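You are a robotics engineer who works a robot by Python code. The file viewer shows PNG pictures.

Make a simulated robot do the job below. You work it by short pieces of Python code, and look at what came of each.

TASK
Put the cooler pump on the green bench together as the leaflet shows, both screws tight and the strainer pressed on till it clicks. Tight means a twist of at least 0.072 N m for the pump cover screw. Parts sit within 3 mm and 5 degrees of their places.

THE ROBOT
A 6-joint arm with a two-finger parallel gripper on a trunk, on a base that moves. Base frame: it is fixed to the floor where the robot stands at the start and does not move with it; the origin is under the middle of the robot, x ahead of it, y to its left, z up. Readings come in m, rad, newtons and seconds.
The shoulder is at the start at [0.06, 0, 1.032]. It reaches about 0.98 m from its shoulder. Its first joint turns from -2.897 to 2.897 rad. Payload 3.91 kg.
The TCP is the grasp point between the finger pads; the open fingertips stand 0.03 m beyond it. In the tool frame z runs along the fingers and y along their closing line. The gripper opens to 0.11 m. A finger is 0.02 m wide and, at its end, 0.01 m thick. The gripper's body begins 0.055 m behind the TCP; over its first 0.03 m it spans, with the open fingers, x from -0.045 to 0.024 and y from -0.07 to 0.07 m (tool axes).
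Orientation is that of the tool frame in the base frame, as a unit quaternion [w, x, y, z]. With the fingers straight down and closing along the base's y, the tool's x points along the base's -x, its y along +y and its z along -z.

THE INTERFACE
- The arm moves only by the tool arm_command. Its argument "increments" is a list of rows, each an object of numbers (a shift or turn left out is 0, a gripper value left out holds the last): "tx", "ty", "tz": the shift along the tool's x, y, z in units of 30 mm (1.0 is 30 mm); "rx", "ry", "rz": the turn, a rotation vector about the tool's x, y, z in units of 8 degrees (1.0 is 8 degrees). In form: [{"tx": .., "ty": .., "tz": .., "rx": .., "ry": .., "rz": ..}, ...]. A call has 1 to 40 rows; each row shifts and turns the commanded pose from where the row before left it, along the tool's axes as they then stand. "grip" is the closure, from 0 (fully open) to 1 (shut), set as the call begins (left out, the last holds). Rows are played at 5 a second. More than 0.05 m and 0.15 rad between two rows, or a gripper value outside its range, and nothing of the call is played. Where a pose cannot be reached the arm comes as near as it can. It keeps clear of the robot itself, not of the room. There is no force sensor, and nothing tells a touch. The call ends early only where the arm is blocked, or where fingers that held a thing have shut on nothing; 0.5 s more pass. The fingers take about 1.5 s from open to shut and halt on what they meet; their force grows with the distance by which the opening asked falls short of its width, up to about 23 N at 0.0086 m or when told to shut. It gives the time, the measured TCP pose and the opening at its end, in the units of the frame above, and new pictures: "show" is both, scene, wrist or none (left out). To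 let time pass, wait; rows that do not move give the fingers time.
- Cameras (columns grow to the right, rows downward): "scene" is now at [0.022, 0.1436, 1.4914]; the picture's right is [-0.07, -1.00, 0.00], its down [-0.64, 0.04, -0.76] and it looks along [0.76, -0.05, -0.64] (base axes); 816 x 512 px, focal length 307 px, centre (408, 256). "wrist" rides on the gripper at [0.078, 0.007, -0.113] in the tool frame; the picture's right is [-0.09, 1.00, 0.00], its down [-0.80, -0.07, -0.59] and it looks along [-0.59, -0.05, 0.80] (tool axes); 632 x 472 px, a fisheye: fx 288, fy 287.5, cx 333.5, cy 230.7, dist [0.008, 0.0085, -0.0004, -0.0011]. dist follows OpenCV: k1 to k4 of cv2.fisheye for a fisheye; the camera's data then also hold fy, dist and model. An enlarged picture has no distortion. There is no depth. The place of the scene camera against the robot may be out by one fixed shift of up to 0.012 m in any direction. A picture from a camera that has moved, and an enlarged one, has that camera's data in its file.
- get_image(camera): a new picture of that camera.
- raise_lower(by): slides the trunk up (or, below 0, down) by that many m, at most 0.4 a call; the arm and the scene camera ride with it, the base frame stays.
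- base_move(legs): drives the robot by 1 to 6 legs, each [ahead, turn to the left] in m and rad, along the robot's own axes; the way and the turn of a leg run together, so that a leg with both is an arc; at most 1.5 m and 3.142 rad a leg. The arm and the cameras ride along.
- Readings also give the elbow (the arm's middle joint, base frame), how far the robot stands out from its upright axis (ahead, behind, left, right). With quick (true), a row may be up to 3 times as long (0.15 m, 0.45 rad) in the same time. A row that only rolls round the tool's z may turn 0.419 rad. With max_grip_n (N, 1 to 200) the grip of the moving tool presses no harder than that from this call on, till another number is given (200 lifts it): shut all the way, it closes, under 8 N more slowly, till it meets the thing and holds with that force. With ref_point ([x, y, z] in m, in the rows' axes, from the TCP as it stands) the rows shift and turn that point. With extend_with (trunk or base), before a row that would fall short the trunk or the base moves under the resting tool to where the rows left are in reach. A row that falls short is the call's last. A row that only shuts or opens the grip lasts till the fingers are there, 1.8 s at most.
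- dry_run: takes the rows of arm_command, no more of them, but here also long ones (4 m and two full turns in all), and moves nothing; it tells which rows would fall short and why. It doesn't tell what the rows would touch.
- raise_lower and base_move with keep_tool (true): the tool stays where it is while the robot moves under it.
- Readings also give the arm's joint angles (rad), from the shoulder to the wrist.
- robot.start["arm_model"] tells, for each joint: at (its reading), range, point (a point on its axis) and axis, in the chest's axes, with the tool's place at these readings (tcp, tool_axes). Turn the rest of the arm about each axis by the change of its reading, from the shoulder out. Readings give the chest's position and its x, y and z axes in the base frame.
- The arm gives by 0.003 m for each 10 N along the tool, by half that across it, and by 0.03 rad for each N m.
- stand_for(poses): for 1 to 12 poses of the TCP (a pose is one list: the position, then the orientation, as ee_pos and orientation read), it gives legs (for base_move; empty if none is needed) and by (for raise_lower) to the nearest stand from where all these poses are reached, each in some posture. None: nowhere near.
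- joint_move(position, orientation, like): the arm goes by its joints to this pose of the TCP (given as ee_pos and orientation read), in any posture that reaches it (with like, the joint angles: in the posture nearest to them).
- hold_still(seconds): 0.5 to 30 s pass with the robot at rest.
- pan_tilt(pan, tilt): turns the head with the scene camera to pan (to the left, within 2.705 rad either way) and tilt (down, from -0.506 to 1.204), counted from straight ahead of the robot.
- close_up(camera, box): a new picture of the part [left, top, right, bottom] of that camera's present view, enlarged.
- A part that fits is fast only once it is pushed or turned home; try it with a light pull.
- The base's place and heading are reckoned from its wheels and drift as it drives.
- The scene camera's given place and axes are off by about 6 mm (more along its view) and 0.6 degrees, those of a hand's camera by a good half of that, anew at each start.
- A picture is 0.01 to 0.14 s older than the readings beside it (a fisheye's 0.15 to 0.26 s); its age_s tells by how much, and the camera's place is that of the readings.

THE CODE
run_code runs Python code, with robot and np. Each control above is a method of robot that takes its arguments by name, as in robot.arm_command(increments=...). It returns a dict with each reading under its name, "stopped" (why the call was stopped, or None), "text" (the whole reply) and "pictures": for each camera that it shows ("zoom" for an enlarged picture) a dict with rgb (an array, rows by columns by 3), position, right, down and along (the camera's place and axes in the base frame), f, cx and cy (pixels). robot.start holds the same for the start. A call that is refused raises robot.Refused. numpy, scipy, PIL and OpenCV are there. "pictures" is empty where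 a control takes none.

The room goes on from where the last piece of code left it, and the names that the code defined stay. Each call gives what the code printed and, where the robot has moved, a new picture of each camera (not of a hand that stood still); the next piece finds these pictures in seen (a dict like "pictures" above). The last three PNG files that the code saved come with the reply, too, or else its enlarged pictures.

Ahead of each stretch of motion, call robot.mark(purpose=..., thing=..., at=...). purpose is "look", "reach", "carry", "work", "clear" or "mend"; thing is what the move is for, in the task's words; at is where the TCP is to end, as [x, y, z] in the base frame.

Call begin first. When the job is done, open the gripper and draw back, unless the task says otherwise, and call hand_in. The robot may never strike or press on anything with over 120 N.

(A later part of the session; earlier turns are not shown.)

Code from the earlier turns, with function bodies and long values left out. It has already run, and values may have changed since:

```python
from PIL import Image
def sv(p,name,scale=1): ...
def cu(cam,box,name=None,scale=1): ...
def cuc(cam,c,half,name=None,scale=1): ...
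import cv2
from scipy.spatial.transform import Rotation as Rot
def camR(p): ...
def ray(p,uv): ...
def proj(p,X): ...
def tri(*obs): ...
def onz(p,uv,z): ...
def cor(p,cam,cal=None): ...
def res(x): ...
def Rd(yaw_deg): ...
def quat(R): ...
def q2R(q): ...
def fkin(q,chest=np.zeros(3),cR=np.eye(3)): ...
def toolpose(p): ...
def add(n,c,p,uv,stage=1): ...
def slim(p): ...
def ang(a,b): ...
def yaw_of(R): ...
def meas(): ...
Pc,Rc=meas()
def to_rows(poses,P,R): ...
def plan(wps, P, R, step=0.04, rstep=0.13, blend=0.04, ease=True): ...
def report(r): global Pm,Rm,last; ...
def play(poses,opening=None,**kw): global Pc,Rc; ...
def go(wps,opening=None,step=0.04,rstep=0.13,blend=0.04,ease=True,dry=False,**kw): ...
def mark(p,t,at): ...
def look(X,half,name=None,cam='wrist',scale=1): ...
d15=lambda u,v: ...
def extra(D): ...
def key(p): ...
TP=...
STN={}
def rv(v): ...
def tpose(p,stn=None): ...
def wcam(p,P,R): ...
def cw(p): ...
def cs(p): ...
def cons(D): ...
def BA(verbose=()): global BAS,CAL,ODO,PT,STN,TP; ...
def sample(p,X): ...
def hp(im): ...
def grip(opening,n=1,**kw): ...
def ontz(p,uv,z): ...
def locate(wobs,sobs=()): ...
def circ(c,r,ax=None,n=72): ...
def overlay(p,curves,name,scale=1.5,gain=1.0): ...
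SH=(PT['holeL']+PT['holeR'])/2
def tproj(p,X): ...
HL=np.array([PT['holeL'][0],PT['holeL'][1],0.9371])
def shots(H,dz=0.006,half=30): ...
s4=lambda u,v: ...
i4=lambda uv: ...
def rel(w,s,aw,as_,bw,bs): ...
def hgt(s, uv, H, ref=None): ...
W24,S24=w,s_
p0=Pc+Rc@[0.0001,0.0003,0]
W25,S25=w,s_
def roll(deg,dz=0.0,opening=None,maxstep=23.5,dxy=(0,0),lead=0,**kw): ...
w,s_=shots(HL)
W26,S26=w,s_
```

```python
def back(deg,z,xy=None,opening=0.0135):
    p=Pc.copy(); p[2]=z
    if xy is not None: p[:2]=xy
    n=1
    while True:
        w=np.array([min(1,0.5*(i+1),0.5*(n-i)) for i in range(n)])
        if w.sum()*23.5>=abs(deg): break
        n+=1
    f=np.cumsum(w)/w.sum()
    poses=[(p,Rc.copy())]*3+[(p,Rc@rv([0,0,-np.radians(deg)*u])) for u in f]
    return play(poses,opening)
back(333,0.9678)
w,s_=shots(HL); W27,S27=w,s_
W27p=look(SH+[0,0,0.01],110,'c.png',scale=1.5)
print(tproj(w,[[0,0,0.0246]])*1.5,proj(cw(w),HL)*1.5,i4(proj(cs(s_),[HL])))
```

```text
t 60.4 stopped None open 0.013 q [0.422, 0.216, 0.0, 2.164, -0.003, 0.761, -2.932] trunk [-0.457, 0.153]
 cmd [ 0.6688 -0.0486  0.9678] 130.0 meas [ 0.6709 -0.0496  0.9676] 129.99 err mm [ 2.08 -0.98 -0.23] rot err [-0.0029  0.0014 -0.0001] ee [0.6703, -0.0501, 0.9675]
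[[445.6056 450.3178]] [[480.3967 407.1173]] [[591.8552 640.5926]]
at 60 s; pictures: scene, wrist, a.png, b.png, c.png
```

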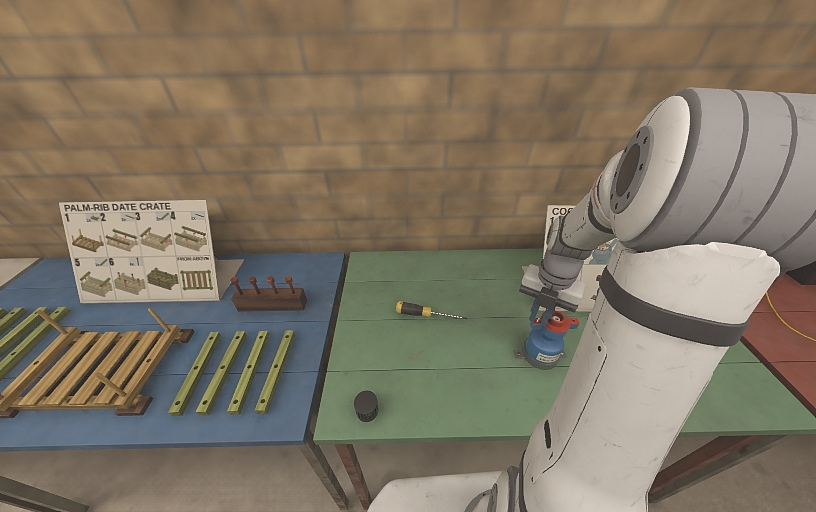

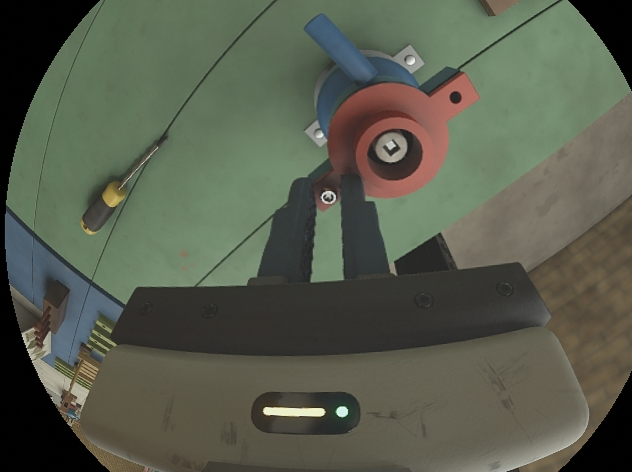

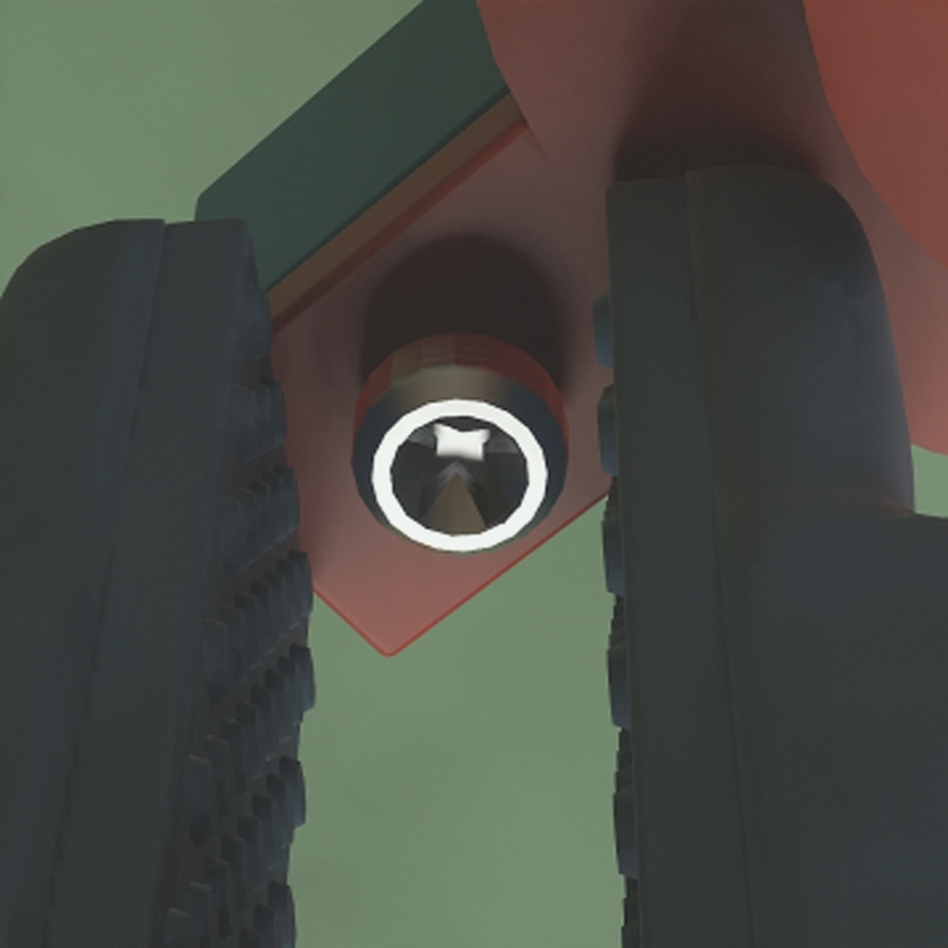

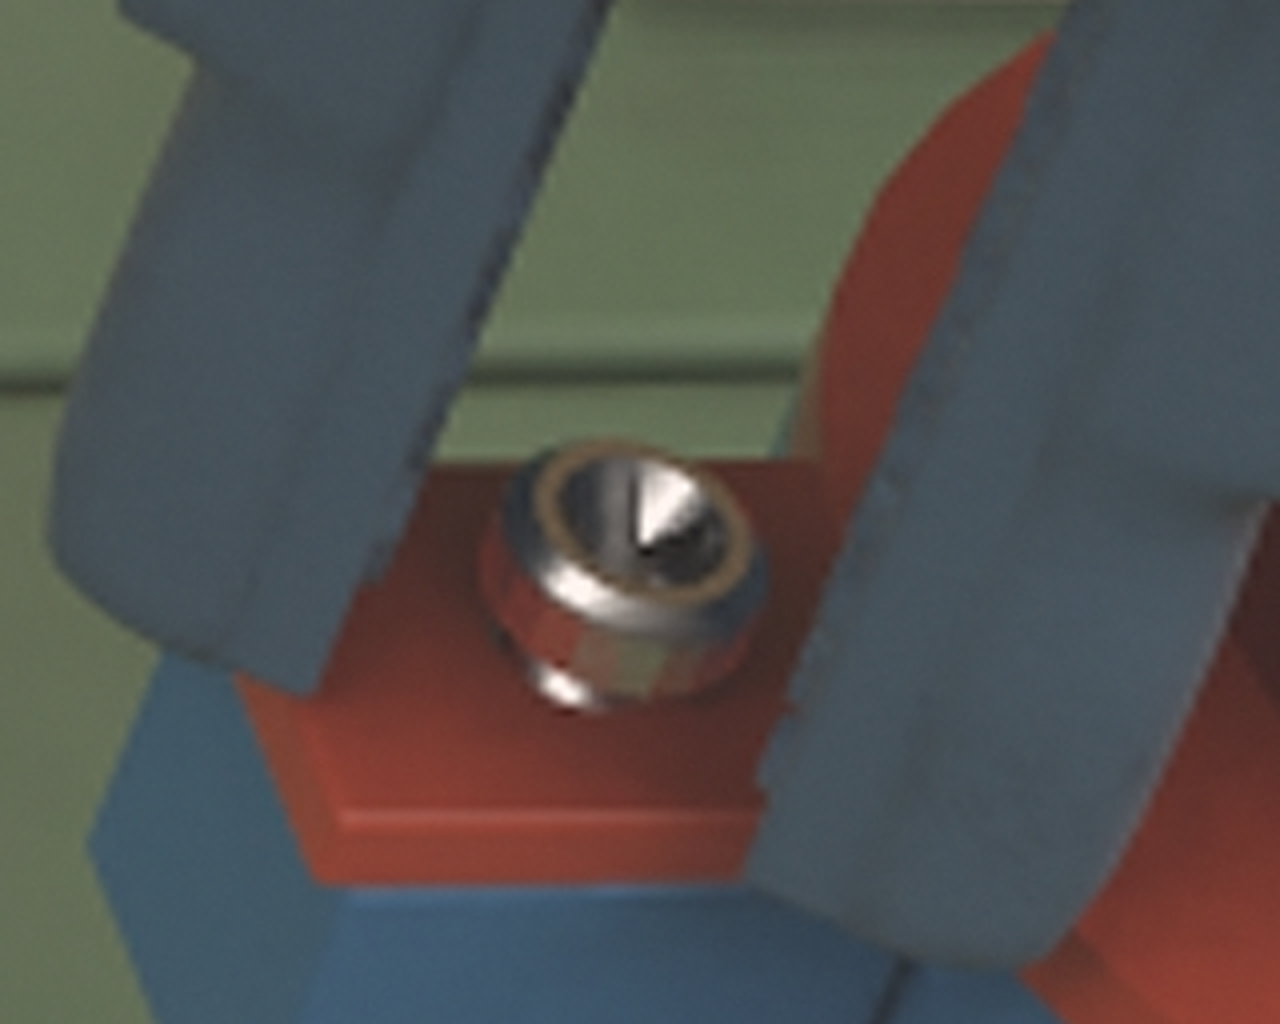

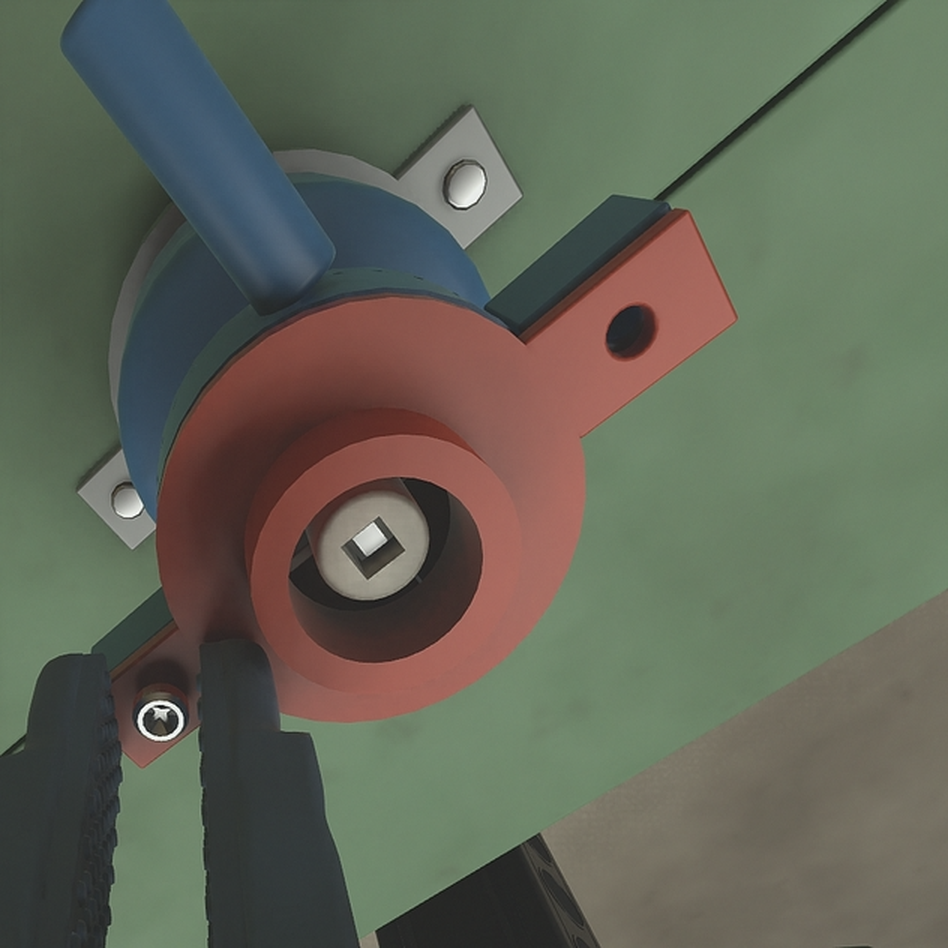

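```python
h=hgt(S27,s4(645,522),HL,s4(590,641)); print(h)
hd=HL+[0,0,h[0]/1000]
wo=[(hd,W27,d15(460,475.5)),('chR',W27p,d15(632,332)),('pR',W27p,d15(523,196)),('pL',W27p,d15(133,549)),('shaft',W27p,d15(370,541))]
P,R=locate(wo,[(TP['fR2']+[0,-0.0065,0],S27,s4(312,699)),(TP['fR2']*[1,-1,1]+[0,0.0065,0],S27,s4(743,884))])
print(P,P-Pc,'head in tool',R.T@(hd-P),'tip clearance',P[2]-0.0296-HL[2],Rot.from_matrix(R@Rc.T).as_rotvec())
```

```text
(np.float64(6.8), np.float64(0.2))
locate [-0.0012 -0.0001  0.0006  0.0031  0.0037 -0.0332] sd [0.0001 0.0001 0.0001 0.0013 0.0016 0.0017] cost 113.1
[ 0.6696 -0.0496  0.9681] [ 0.0009 -0.001   0.0003] head in tool [-0.0005  0.0003  0.0242] tip clearance 0.0014305829586318541 [ 0.0003  0.0052 -0.0333]
at 60 s; pictures: none, as the robot has not moved
```

```python
w2=look(SH+[0,0,0.01],110,'c.png',scale=1.5); print(slim(w2),slim(W27p),yaw_of(meas()[1]))
print(np.abs(w2['rgb'].astype(float)-W27p['rgb']).mean())
STN.pop(key(W27p))
print(proj(cw(w2),[PT[n] for n in('chR','pR','pL','shaft')]+[hd])*1.5)
def scene_yaw(s,a,b,z): 
    return ang(onz(cs(s),a,z),onz(cs(s),b,z))-90+360
print(scene_yaw(S27,s4(312,699),s4(743,884),0.939),scene_yaw(S25,s4(378,695),s4(668,826),0.940),scene_yaw(S26,s4(533,808),s4(817,824),0.939),scene_yaw(S24,s4(392,641),s4(674,768),0.943))
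```

```text
{'position': array([ 0.7155, -0.1136,  1.0807]), 'right': array([-0.8196, -0.573 ,  0.0026]), 'down': array([-0.46  ,  0.6606,  0.5932]), 'along': array([-0.3417,  0.485 , -0.805 ]), 'f': 621.5, 'cx': 117.3, 'cy': 552.1, 'age_s': 0.209} {'position': array([ 0.7155, -0.1136,  1.0807]), 'right': array([-0.8196, -0.573 ,  0.0026]), 'down': array([-0.46  ,  0.6606,  0.5932]), 'along': array([-0.3417,  0.485 , -0.805 ]), 'f': 621.5, 'cx': 117.3, 'cy': 552.1, 'age_s': 0.209} 129.99143473689537
0.8219152245900764
[[646.7514 364.1939]
 [534.0691 221.9048]
 [130.4464 549.4799]
 [383.2945 554.4663]
 [165.9073 723.5882]]
129.39860180273453 127.7236121313185 157.73294764017447 127.74857566894352
at 60 s; pictures: c.png
```

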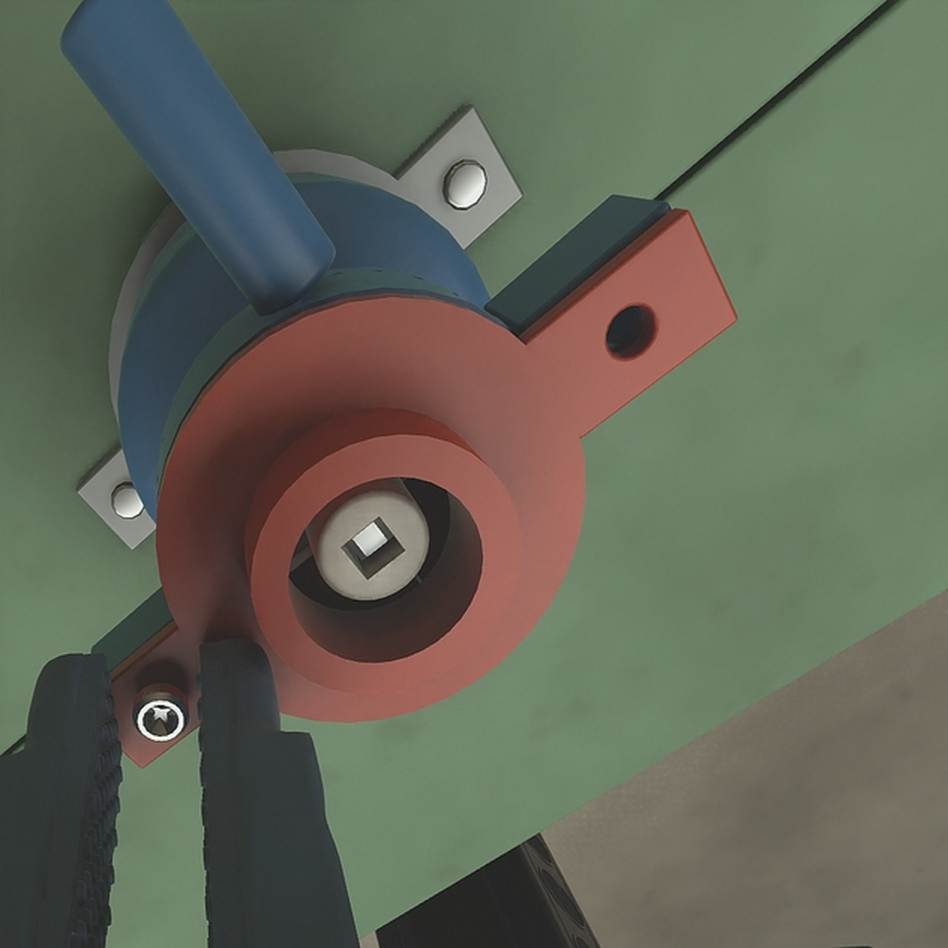

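```python
def prof(deg,maxstep=23.5):
    n=1
    while True:
        w=np.array([min(1,0.5*(i+1),[0.08,0.5,1][min(n-i-1,2)]) for i in range(n)])
        if w.sum()*maxstep>=abs(deg): break
        n+=1
    return np.cumsum(w)/w.sum()
def roll(deg,dz=0.0,maxstep=23.5,**kw):
    return play([(Pc+np.array([0,0,dz])*u,Rc@rv([0,0,np.radians(deg)*u])) for u in prof(deg,maxstep)],**kw)
def back(deg,z,xy=None,opening=0.0135):
    p=Pc.copy(); p[2]=z
    if xy is not None: p[:2]=xy
    return play([(Pc.copy(),Rc.copy())]*2+[(p,Rc.copy())]+[(p,Rc@rv([0,0,-np.radians(deg)*u])) for u in prof(deg)],opening)
def headpic(): return cu('wrist',[308,174,348,214])
def headcrop(z): return cv2.resize(np.clip(z['rgb'][196:436,196:436]*1.5,0,255).astype(np.uint8),(400,400),interpolation=cv2.INTER_CUBIC)
def scenecrop(H):
    s=look(H+[0,0,0.006],16,None,'scene'); return s,cv2.resize(s['rgb'][216:316,358:458],(400,400),interpolation=cv2.INTER_CUBIC)
xyL=np.array([0.6684,-0.0486])
tiles=[]
for k in range(2):
    r=play([(np.r_[xyL,0.9679],Rc)],opening=0.0,max_grip_n=14); assert r['opening']>0.007
    a=headcrop(headpic())
    roll(335,dz=-0.00075); b=headcrop(headpic())
    back(335,0.9679); s_,c=scenecrop(HL)
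    tiles.append(np.hstack([a,b,c]))
Image.fromarray(np.vstack(tiles)).save('c.png')
w,s_=shots(HL); W28,S28=w,s_
print(tproj(w,[[0,0,0.026]])*1.5,i4(proj(cs(s_),[HL])))
```

```text
t 61.1 stopped None open 0.0083 q [0.422, 0.216, 0.0, 2.164, -0.007, 0.763, -2.932] trunk [-0.457, 0.153]
 cmd [ 0.6684 -0.0486  0.9679] 130.0 meas [ 0.6707 -0.0496  0.9688] 130.11 err mm [ 2.25 -1.01  0.87] rot err [-0.0034  0.0022  0.002 ] ee [0.67, -0.0504, 0.9677]
t 65.3 stopped None open 0.0084 q [0.424, 0.216, 0.0, 2.166, -0.002, 0.759, 2.909] trunk [-0.457, 0.153]
 cmd [ 0.6684 -0.0486  0.9671] 155.0 meas [ 0.6699 -0.0489  0.9664] 155.09 err mm [ 1.48 -0.27 -0.8 ] rot err [-0.0009  0.0014  0.0016] ee [0.67, -0.0502, 0.9671]
t 70.7 stopped None open 0.0131 q [0.421, 0.213, 0.0, 2.164, -0.007, 0.768, -2.927] trunk [-0.457, 0.153]
 cmd [ 0.6684 -0.0486  0.9679] 130.0 meas [ 0.6685 -0.0496  0.9691] 129.98 err mm [ 0.09 -1.01  1.25] rot err [-0.0016  0.0058 -0.0004] ee [0.6681, -0.0481, 0.9694]
t 71.4 stopped None open 0.0082 q [0.422, 0.213, 0.0, 2.166, -0.007, 0.764, -2.929] trunk [-0.457, 0.153]
 cmd [ 0.6684 -0.0486  0.9679] 130.0 meas [ 0.6689 -0.0483  0.9694] 130.0 err mm [0.45 0.28 1.48] rot err [-0.0016  0.0042  0.    ] ee [0.6682, -0.0496, 0.9675]
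t 75.1 stopped None open 0.0082 q [0.422, 0.215, 0.0, 2.164, -0.007, 0.766, 2.915] trunk [-0.457, 0.153]
 cmd [ 0.6684 -0.0486  0.9671] 155.0 meas [ 0.6697 -0.0485  0.9682] 155.12 err mm [1.3  0.05 1.05] rot err [-0.0022  0.0073  0.002 ] ee [0.6679, -0.0482, 0.9683]
t 79.9 stopped None open 0.0132 q [0.424, 0.209, 0.0, 2.164, 0.002, 0.768, -2.937] trunk [-0.457, 0.153]
 cmd [ 0.6684 -0.0486  0.9679] 130.0 meas [ 0.6698 -0.0491  0.9702] 130.02 err mm [ 1.36 -0.49  2.3 ] rot err [-0.0021 -0.0014  0.0003] ee [0.6695, -0.0487, 0.9704]
[[458.6719 484.1423]] [[596.0878 642.761 ]]
at 80 s; pictures: scene, wrist, c.png, a.png, b.png
```

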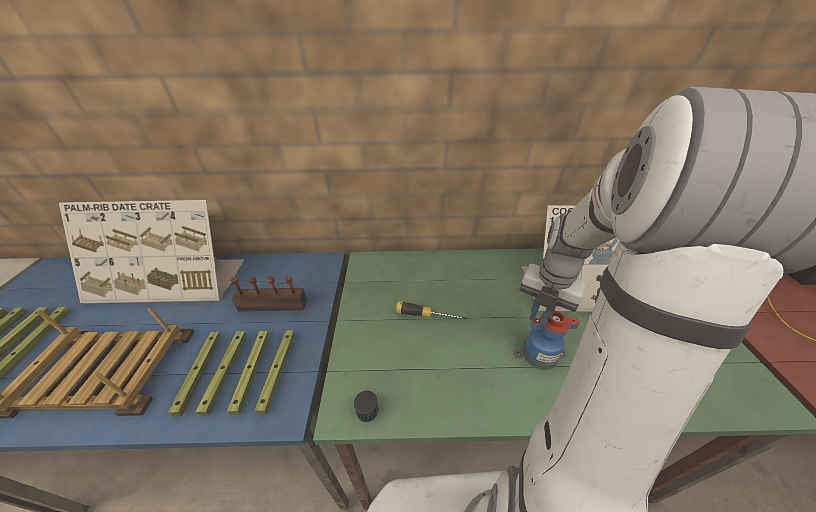

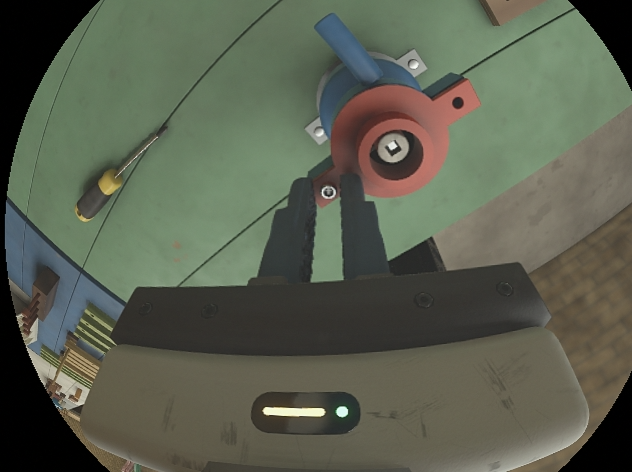

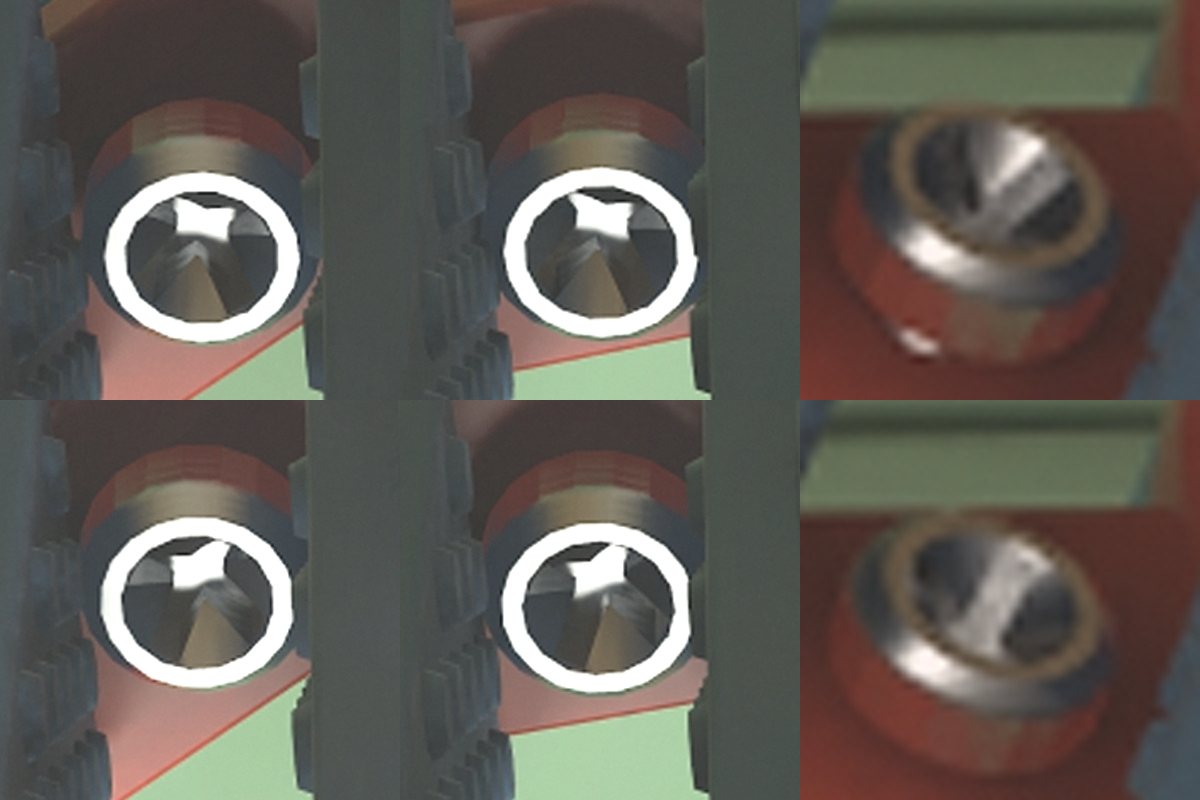

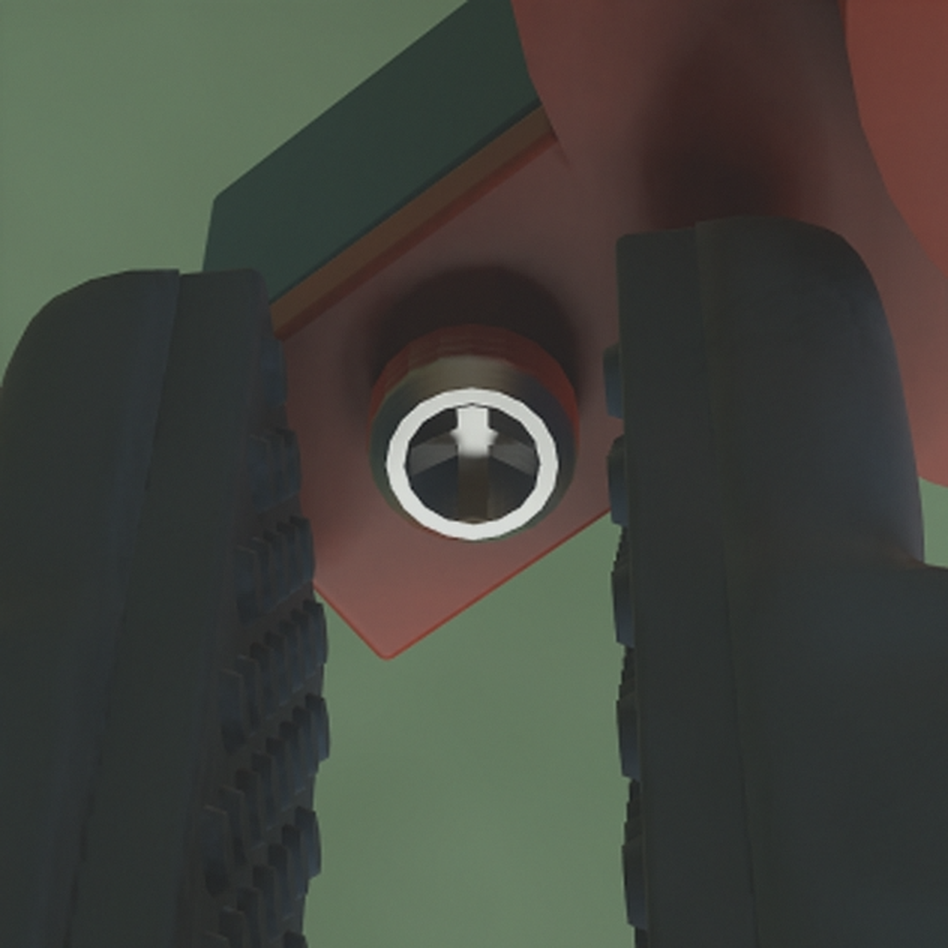

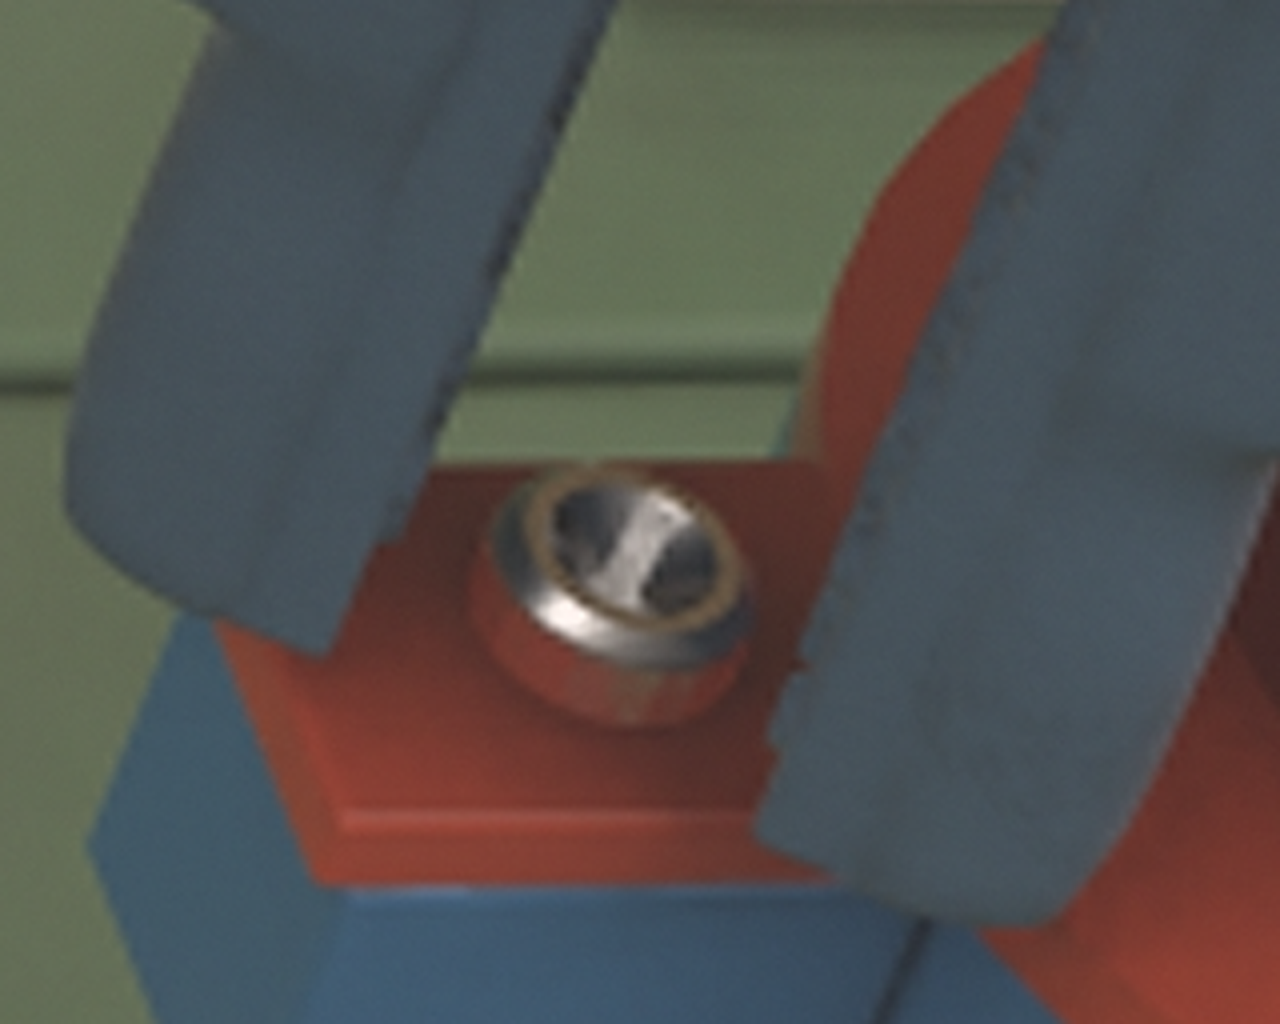

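```python
def ring(z):
    g=cv2.cvtColor(z['rgb'].astype(np.uint8),cv2.COLOR_RGB2GRAY); c=tproj(z,[0,0,0.026])[0]
    yy,xx=np.mgrid[:g.shape[0],:g.shape[1]]; g=g*(np.hypot(xx-c[0],yy-c[1])<130)
    m=(g>0.7*g.max()).astype(np.uint8); cn=max(cv2.findContours(m,cv2.RETR_EXTERNAL,cv2.CHAIN_APPROX_NONE)[0],key=cv2.contourArea)
    e=cv2.fitEllipse(cn); return np.array(e[0]),np.round(e[1])
def where(w,s,H,h,cl,cr,op):
    c,sz=ring(w); hd=H+[0,0,h/1000]
    P,R=locate([(hd,w,c)],[(TP['fR2']+[0,-op/2,0],s,s4(*cl)),(TP['fR2']*[1,-1,1]+[0,op/2,0],s,s4(*cr))])
    tip=P+R@[0,0,0.0296]-H; print('ring',c,sz,'tip-H mm',np.round(tip*1000,2),'P-Pc',np.round((P-Pc)*1000,2)); return tip
h=hgt(S28,s4(634,548),HL,s4(591,642)); print(h)
tip=where(W28,S28,HL,h[0],(326,660),(752,838),0.0132)
d=np.array([0,0,0.0014])-tip; d[:2]*=0.5
play([(Pc+d,Rc),(Pc+d,Rc)])
r=grip(0.0,max_grip_n=14); a=headcrop(headpic()); w,s_=shots(HL); W29,S29=w,s_
```

```text
(np.float64(5.4), np.float64(0.14))
locate [-0.0001 -0.0003  0.0008 -0.      0.0001 -0.0003] sd [0.0001 0.0001 0.0002 0.003  0.003  0.0029] cost 0.6
ring [314.3617 308.8726] [ 99. 112.] tip-H mm [ 0.71 -0.03  4.31] P-Pc [ 1.24 -0.79  3.11]
t 80.5 stopped None open 0.0132 q [0.424, 0.215, 0.0, 2.168, 0.002, 0.757, -2.936] trunk [-0.457, 0.153]
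 cmd [ 0.668  -0.0486  0.965 ] 130.0 meas [ 0.6703 -0.0488  0.9668] 129.94 err mm [ 2.28 -0.23  1.84] rot err [ 0.0007 -0.0003 -0.001 ] ee [0.6697, -0.0494, 0.967]
t 81.2 stopped None open 0.0082 q [0.424, 0.215, 0.0, 2.169, 0.0, 0.757, -2.936] trunk [-0.457, 0.153]
 cmd [ 0.668  -0.0486  0.965 ] 130.0 meas [ 0.6702 -0.0502  0.9654] 129.95 err mm [ 2.19 -1.59  0.46] rot err [-0.0006 -0.0023 -0.0008] ee [0.668, -0.0493, 0.9664]
at 81 s; pictures: scene, wrist, a.png, b.png
```

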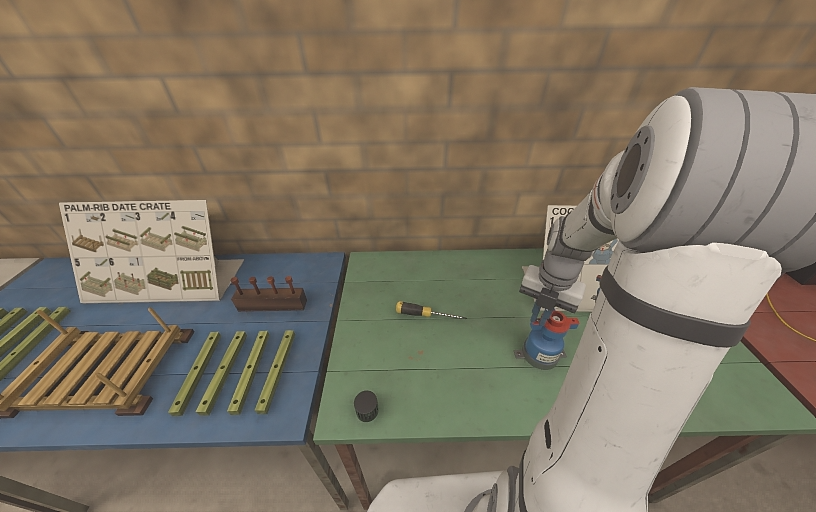

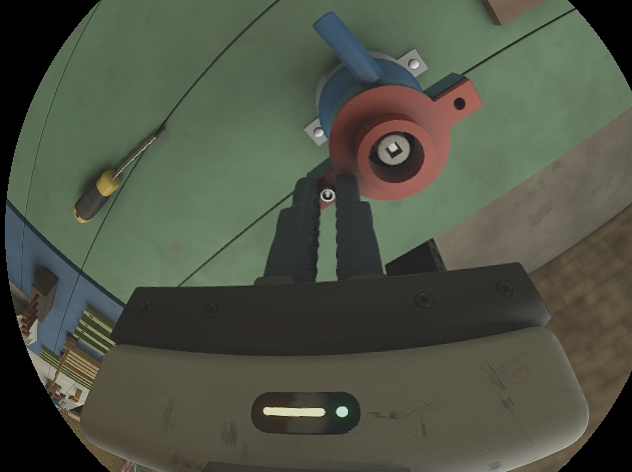

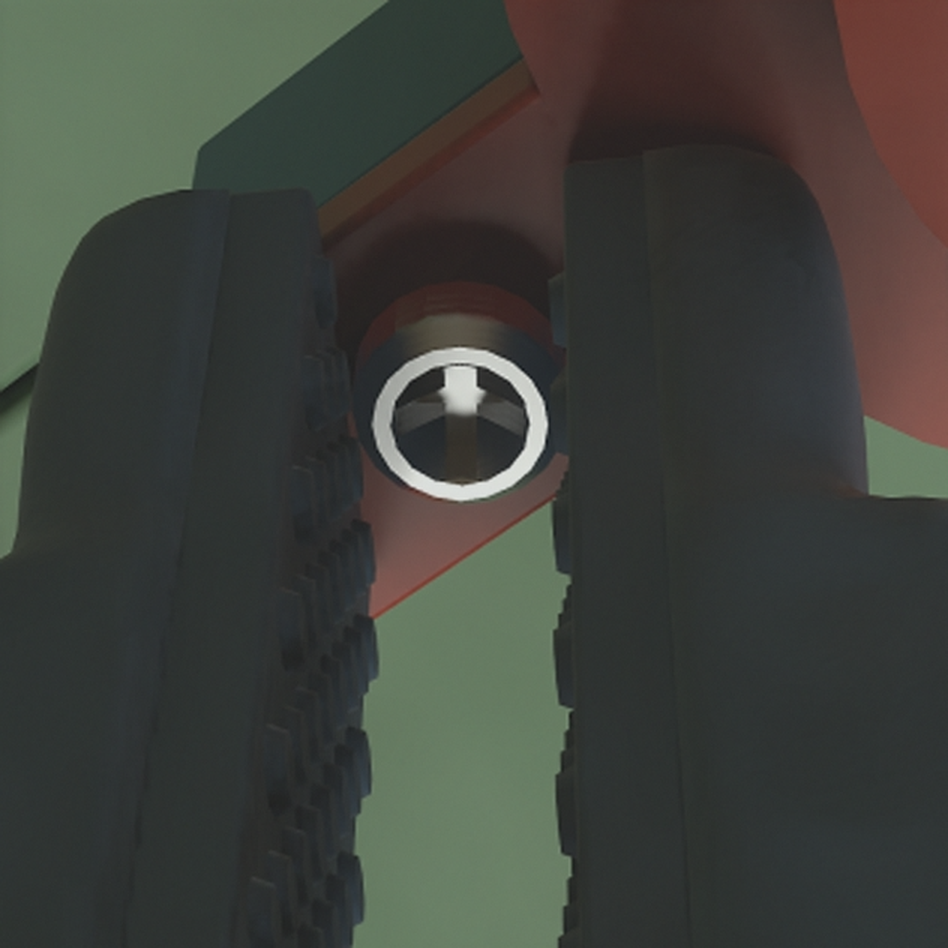

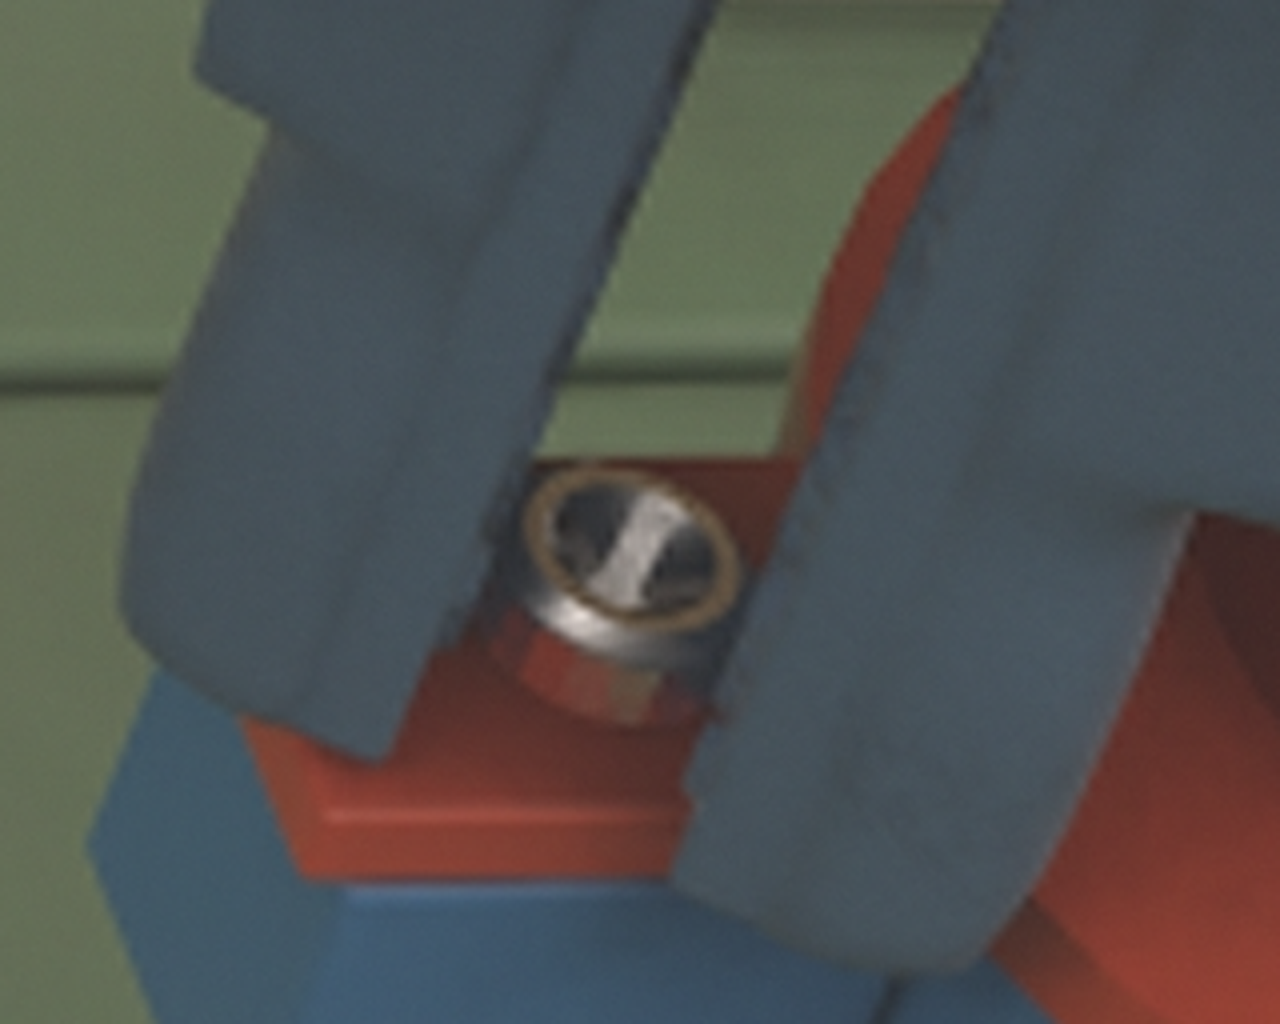

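```python
tip=where(W29,S29,HL,5.4,(384,764),(671,884),0.0082)
S29p=look(SH+[0,0,0.005],20,'b.png','scene',1.5)
```

```text
locate [-0.0012  0.0006  0.002  -0.0001  0.0006  0.0007] sd [0.0001 0.0001 0.0002 0.003  0.003  0.003 ] cost 4.3
ring [306.6832 282.2923] [100. 114.] tip-H mm [ 0.1  -0.13  0.73] P-Pc [ 0.97 -0.95  2.44]
at 81 s; pictures: b.png
```

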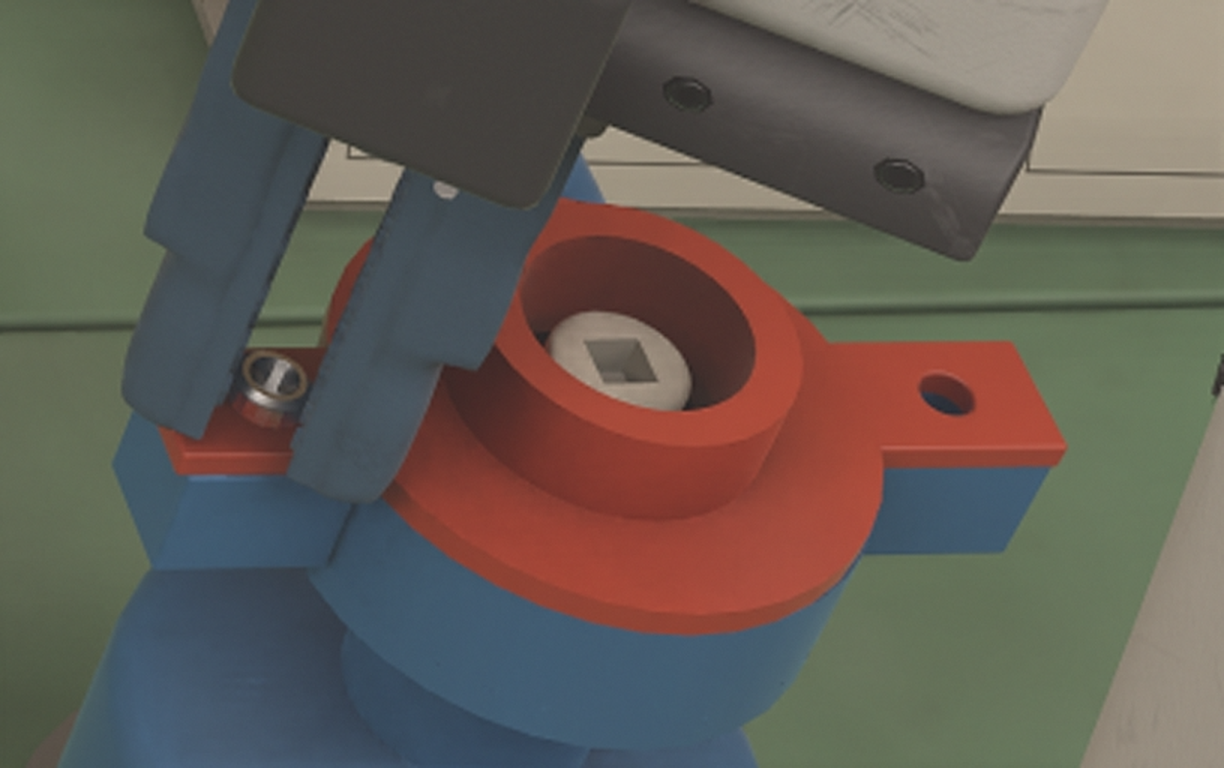

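```python
P,R=tpose(W29)
def bolt_tool(uv):
    o,d=ray(cs(S29p),uv); o=R.T@(o-P); d=R.T@d; return o+d*(-0.023-o[0])/d[0]
BU=[(598,116),(458,62)]; BT=[bolt_tool(u) for u in BU]; print(BT)
gray=lambda z: cv2.cvtColor(z['rgb'].astype(np.uint8),cv2.COLOR_RGB2GRAY).astype(np.float32)
TPL=[gray(S29p)[v-18:v+19,u-22:u+23] for u,v in BU]
def match(g,t,c,rad=40):
    h,w=t.shape; x0=int(max(c[0]-rad-w//2,0)); y0=int(max(c[1]-rad-h//2,0))
    m=cv2.matchTemplate(g[y0:int(c[1]+rad+h//2),x0:int(c[0]+rad+w//2)],t,cv2.TM_CCOEFF_NORMED)
    j,i=np.unravel_index(m[1:-1,1:-1].argmax(),m[1:-1,1:-1].shape); i+=1;j+=1
    sub=lambda a,b,c:0.5*(a-c)/(a-2*b+c)
    return np.array([x0+i+w//2+sub(*m[j,i-1:i+2]),y0+j+h//2+sub(*m[j-1:j+2,i])]),float(m[j,i])
def auto_where(H,h):
    w=headpic(); c,sz=ring(w); s=look(Pm+Rm@(BT[0]+BT[1])/2,20,None,'scene'); so=[]; sc=[]
    for X,t in zip(BT,TPL):
        uv,q=match(gray(s),t,proj(cs(s),Pm+Rm@X)[0]); so.append((X,s,uv)); sc.append(round(q,2))
    P,R=locate([(H+[0,0,h/1000],w,c)],so)
    tip=P+R@[0,0,0.0296]-H; print('ring',sz,sc,'tip-H mm',np.round(tip*1000,2),'P-Pc',np.round((P-Pc)*1000,2)); return tip
auto_where(HL,5.4)
mark('mend','pump cover screw',[Pc[0],Pc[1],0.9672])
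play([(np.r_[Pc[:2],0.9665],Rc),(np.r_[Pc[:2],0.9670],Rc)],opening=0.0125)
tip=auto_where(HL,5.4)
```

```text
[array([-0.023 ,  0.0458, -0.0638]), array([-0.023 ,  0.0252, -0.0638])]
locate [-0.0012  0.0007  0.002   0.0012  0.0001  0.0005] sd [0.0001 0.0001 0.0003 0.0026 0.0022 0.0029] cost 3.0
ring [100. 114.] [0.98, 0.98] tip-H mm [ 0.17 -0.06  0.71] P-Pc [ 1.03 -0.91  2.43]
t 81.9 stopped None open 0.0124 q [0.424, 0.211, 0.0, 2.166, 0.0, 0.764, -2.936] trunk [-0.457, 0.153]
 cmd [ 0.668  -0.0486  0.967 ] 130.0 meas [ 0.6691 -0.0497  0.9693] 129.91 err mm [ 1.03 -1.15  2.3 ] rot err [-0.0015 -0.0022 -0.0017] ee [0.6685, -0.049, 0.9695]
locate [0.0001 0.0001 0.0007 0.0002 0.0005 0.0001] sd [0.0001 0.0001 0.0003 0.0026 0.0022 0.0029] cost 0.3
ring [100. 113.] [0.97, 0.96] tip-H mm [ 0.27 -0.26  3.3 ] P-Pc [ 1.14 -1.05  3.  ]
at 82 s; pictures: scene, wrist, 294_zoom.png, 297_zoom.png, 299_zoom.png
```

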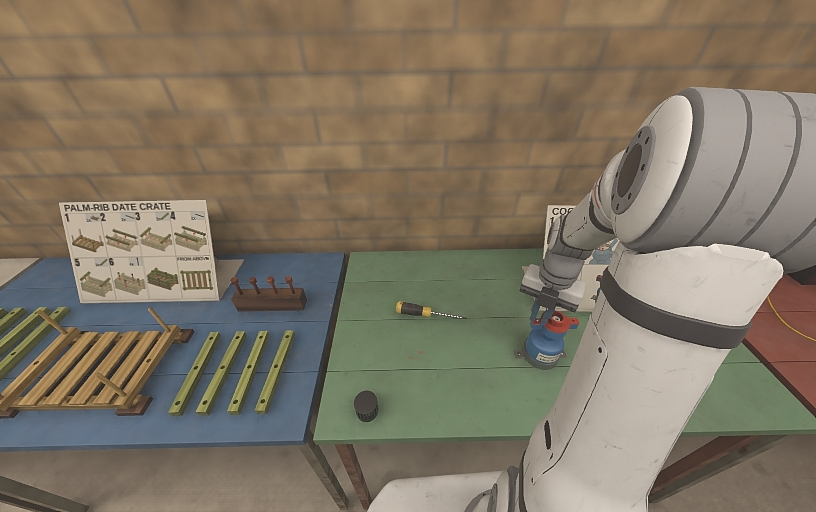

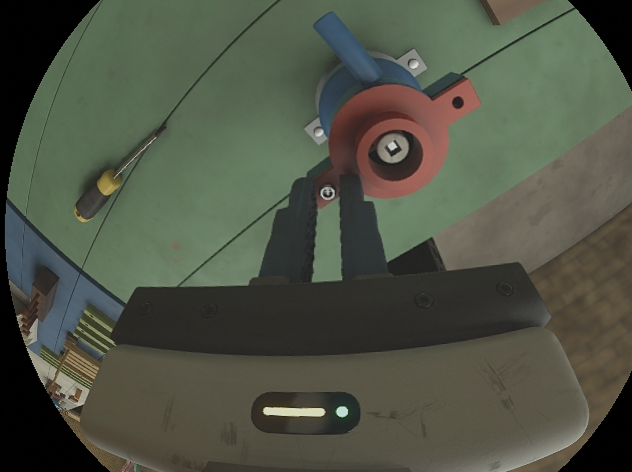

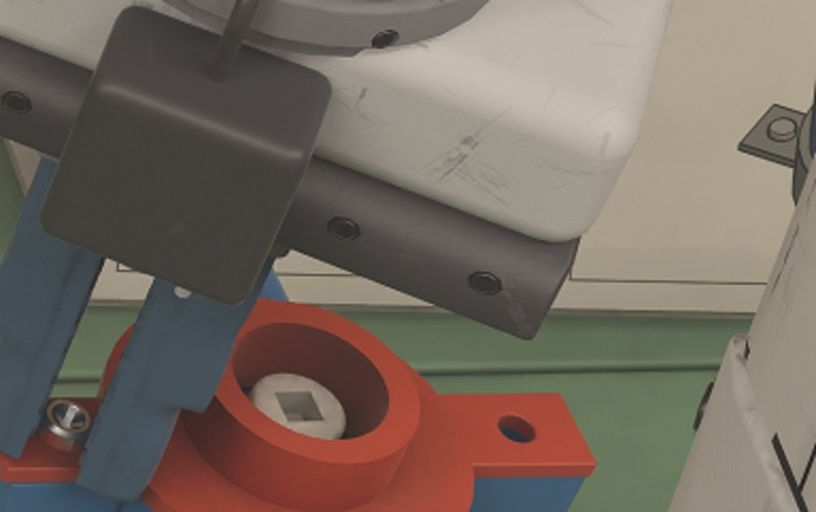

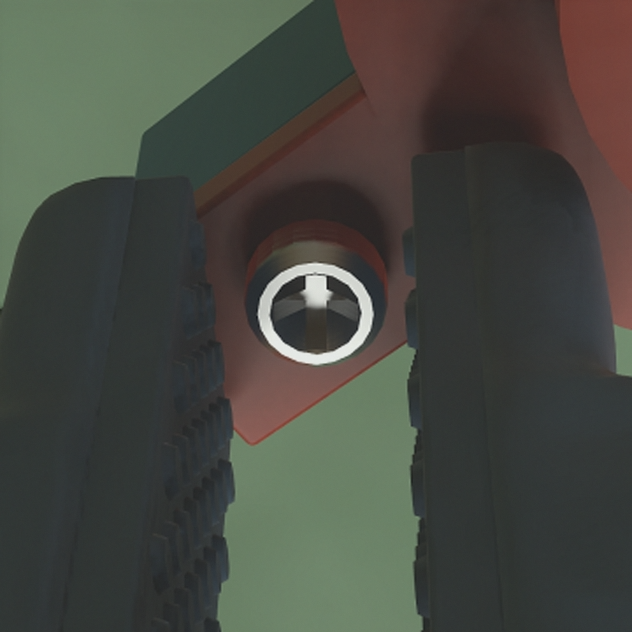

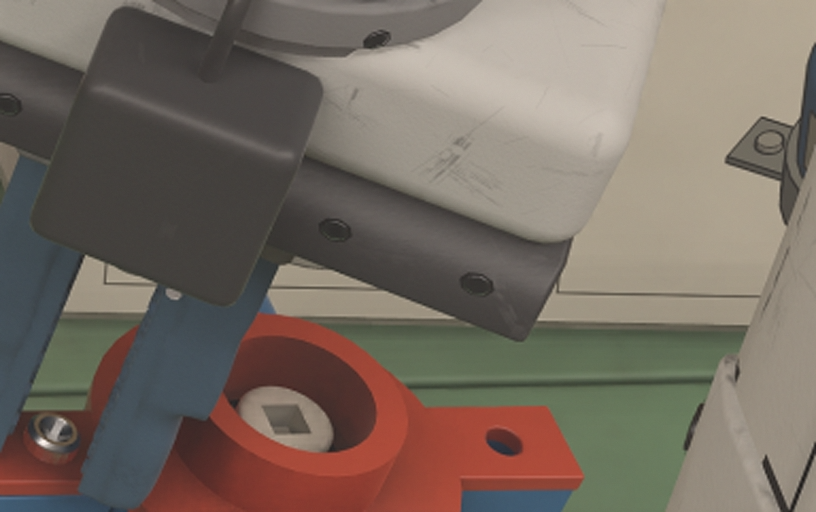

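```python
def settle(H,h,want,tip=None,tol=0.0004):
    if tip is None: tip=auto_where(H,h)
    d=np.array([0,0,want])-tip
    if abs(d[2])>tol or np.linalg.norm(d[:2])>0.0009:
        d[:2]*=0.7; d[2]*=0.88
        play([(Pc+d,Rc)]); tip=auto_where(H,h)
    return tip
mark('work','pump cover screw',Pc)
tip=settle(HL,5.4,0.002,tip)
r=grip(0.0,max_grip_n=14); assert r['opening']>0.007
a=headcrop(headpic()); roll(335,dz=-0.00075); b=headcrop(headpic())
back(335,Pc[2]+0.0007); s_,c=scenecrop(HL)
Image.fromarray(np.hstack([a,b,c])).save('c.png')
tip=auto_where(HL,4.65)
w,s_=shots(HL); W30,S30=w,s_
```

```text
t 82.5 stopped None open 0.0124 q [0.424, 0.213, 0.0, 2.168, 0.0, 0.761, -2.936] trunk [-0.457, 0.153]
 cmd [ 0.6679 -0.0484  0.9659] 130.0 meas [ 0.6693 -0.0485  0.968 ] 129.84 err mm [ 1.44 -0.06  2.12] rot err [-0.0013 -0.0007 -0.0029] ee [0.6692, -0.0496, 0.9689]
locate [-0.0002 -0.0008  0.0012  0.0015 -0.0008  0.0007] sd [0.0001 0.0001 0.0003 0.0026 0.0022 0.0029] cost 1.4
ring [ 99. 113.] [0.97, 0.98] tip-H mm [0.16 0.15 2.52] P-Pc [ 1.22 -0.87  3.36]
t 83.6 stopped None open 0.0079 q [0.424, 0.213, 0.0, 2.166, 0.0, 0.761, -2.936] trunk [-0.457, 0.153]
 cmd [ 0.6679 -0.0484  0.9659] 130.0 meas [ 0.6693 -0.0486  0.9677] 129.84 err mm [ 1.41 -0.22  1.89] rot err [-0.001   0.0003 -0.0027] ee [0.6691, -0.0498, 0.9687]
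t 87.4 stopped None open 0.0079 q [0.424, 0.213, 0.0, 2.169, -0.002, 0.756, 2.918] trunk [-0.457, 0.153]
 cmd [ 0.6679 -0.0484  0.9651] 155.0 meas [ 0.669  -0.0491  0.9675] 154.6 err mm [ 1.14 -0.69  2.41] rot err [-0.0026 -0.0012 -0.0069] ee [0.6676, -0.0497, 0.9668]
t 92.3 stopped None open 0.0131 q [0.424, 0.209, 0.0, 2.168, -0.003, 0.764, -2.932] trunk [-0.457, 0.153]
 cmd [ 0.6679 -0.0484  0.9658] 130.0 meas [ 0.6683 -0.0492  0.9694] 129.88 err mm [ 0.42 -0.8   3.59] rot err [-0.0032  0.0025 -0.0021] ee [0.6671, -0.0489, 0.969]
locate [ 0.0001 -0.0001  0.0006  0.0026 -0.0032  0.0011] sd [0.0001 0.0001 0.0003 0.0026 0.0022 0.0029] cost 1.7
ring [100. 112.] [0.97, 0.98] tip-H mm [-0.61  0.1   3.3 ] P-Pc [ 0.48 -0.89  4.2 ]
at 92 s; pictures: scene, wrist, c.png, a.png, b.png
```

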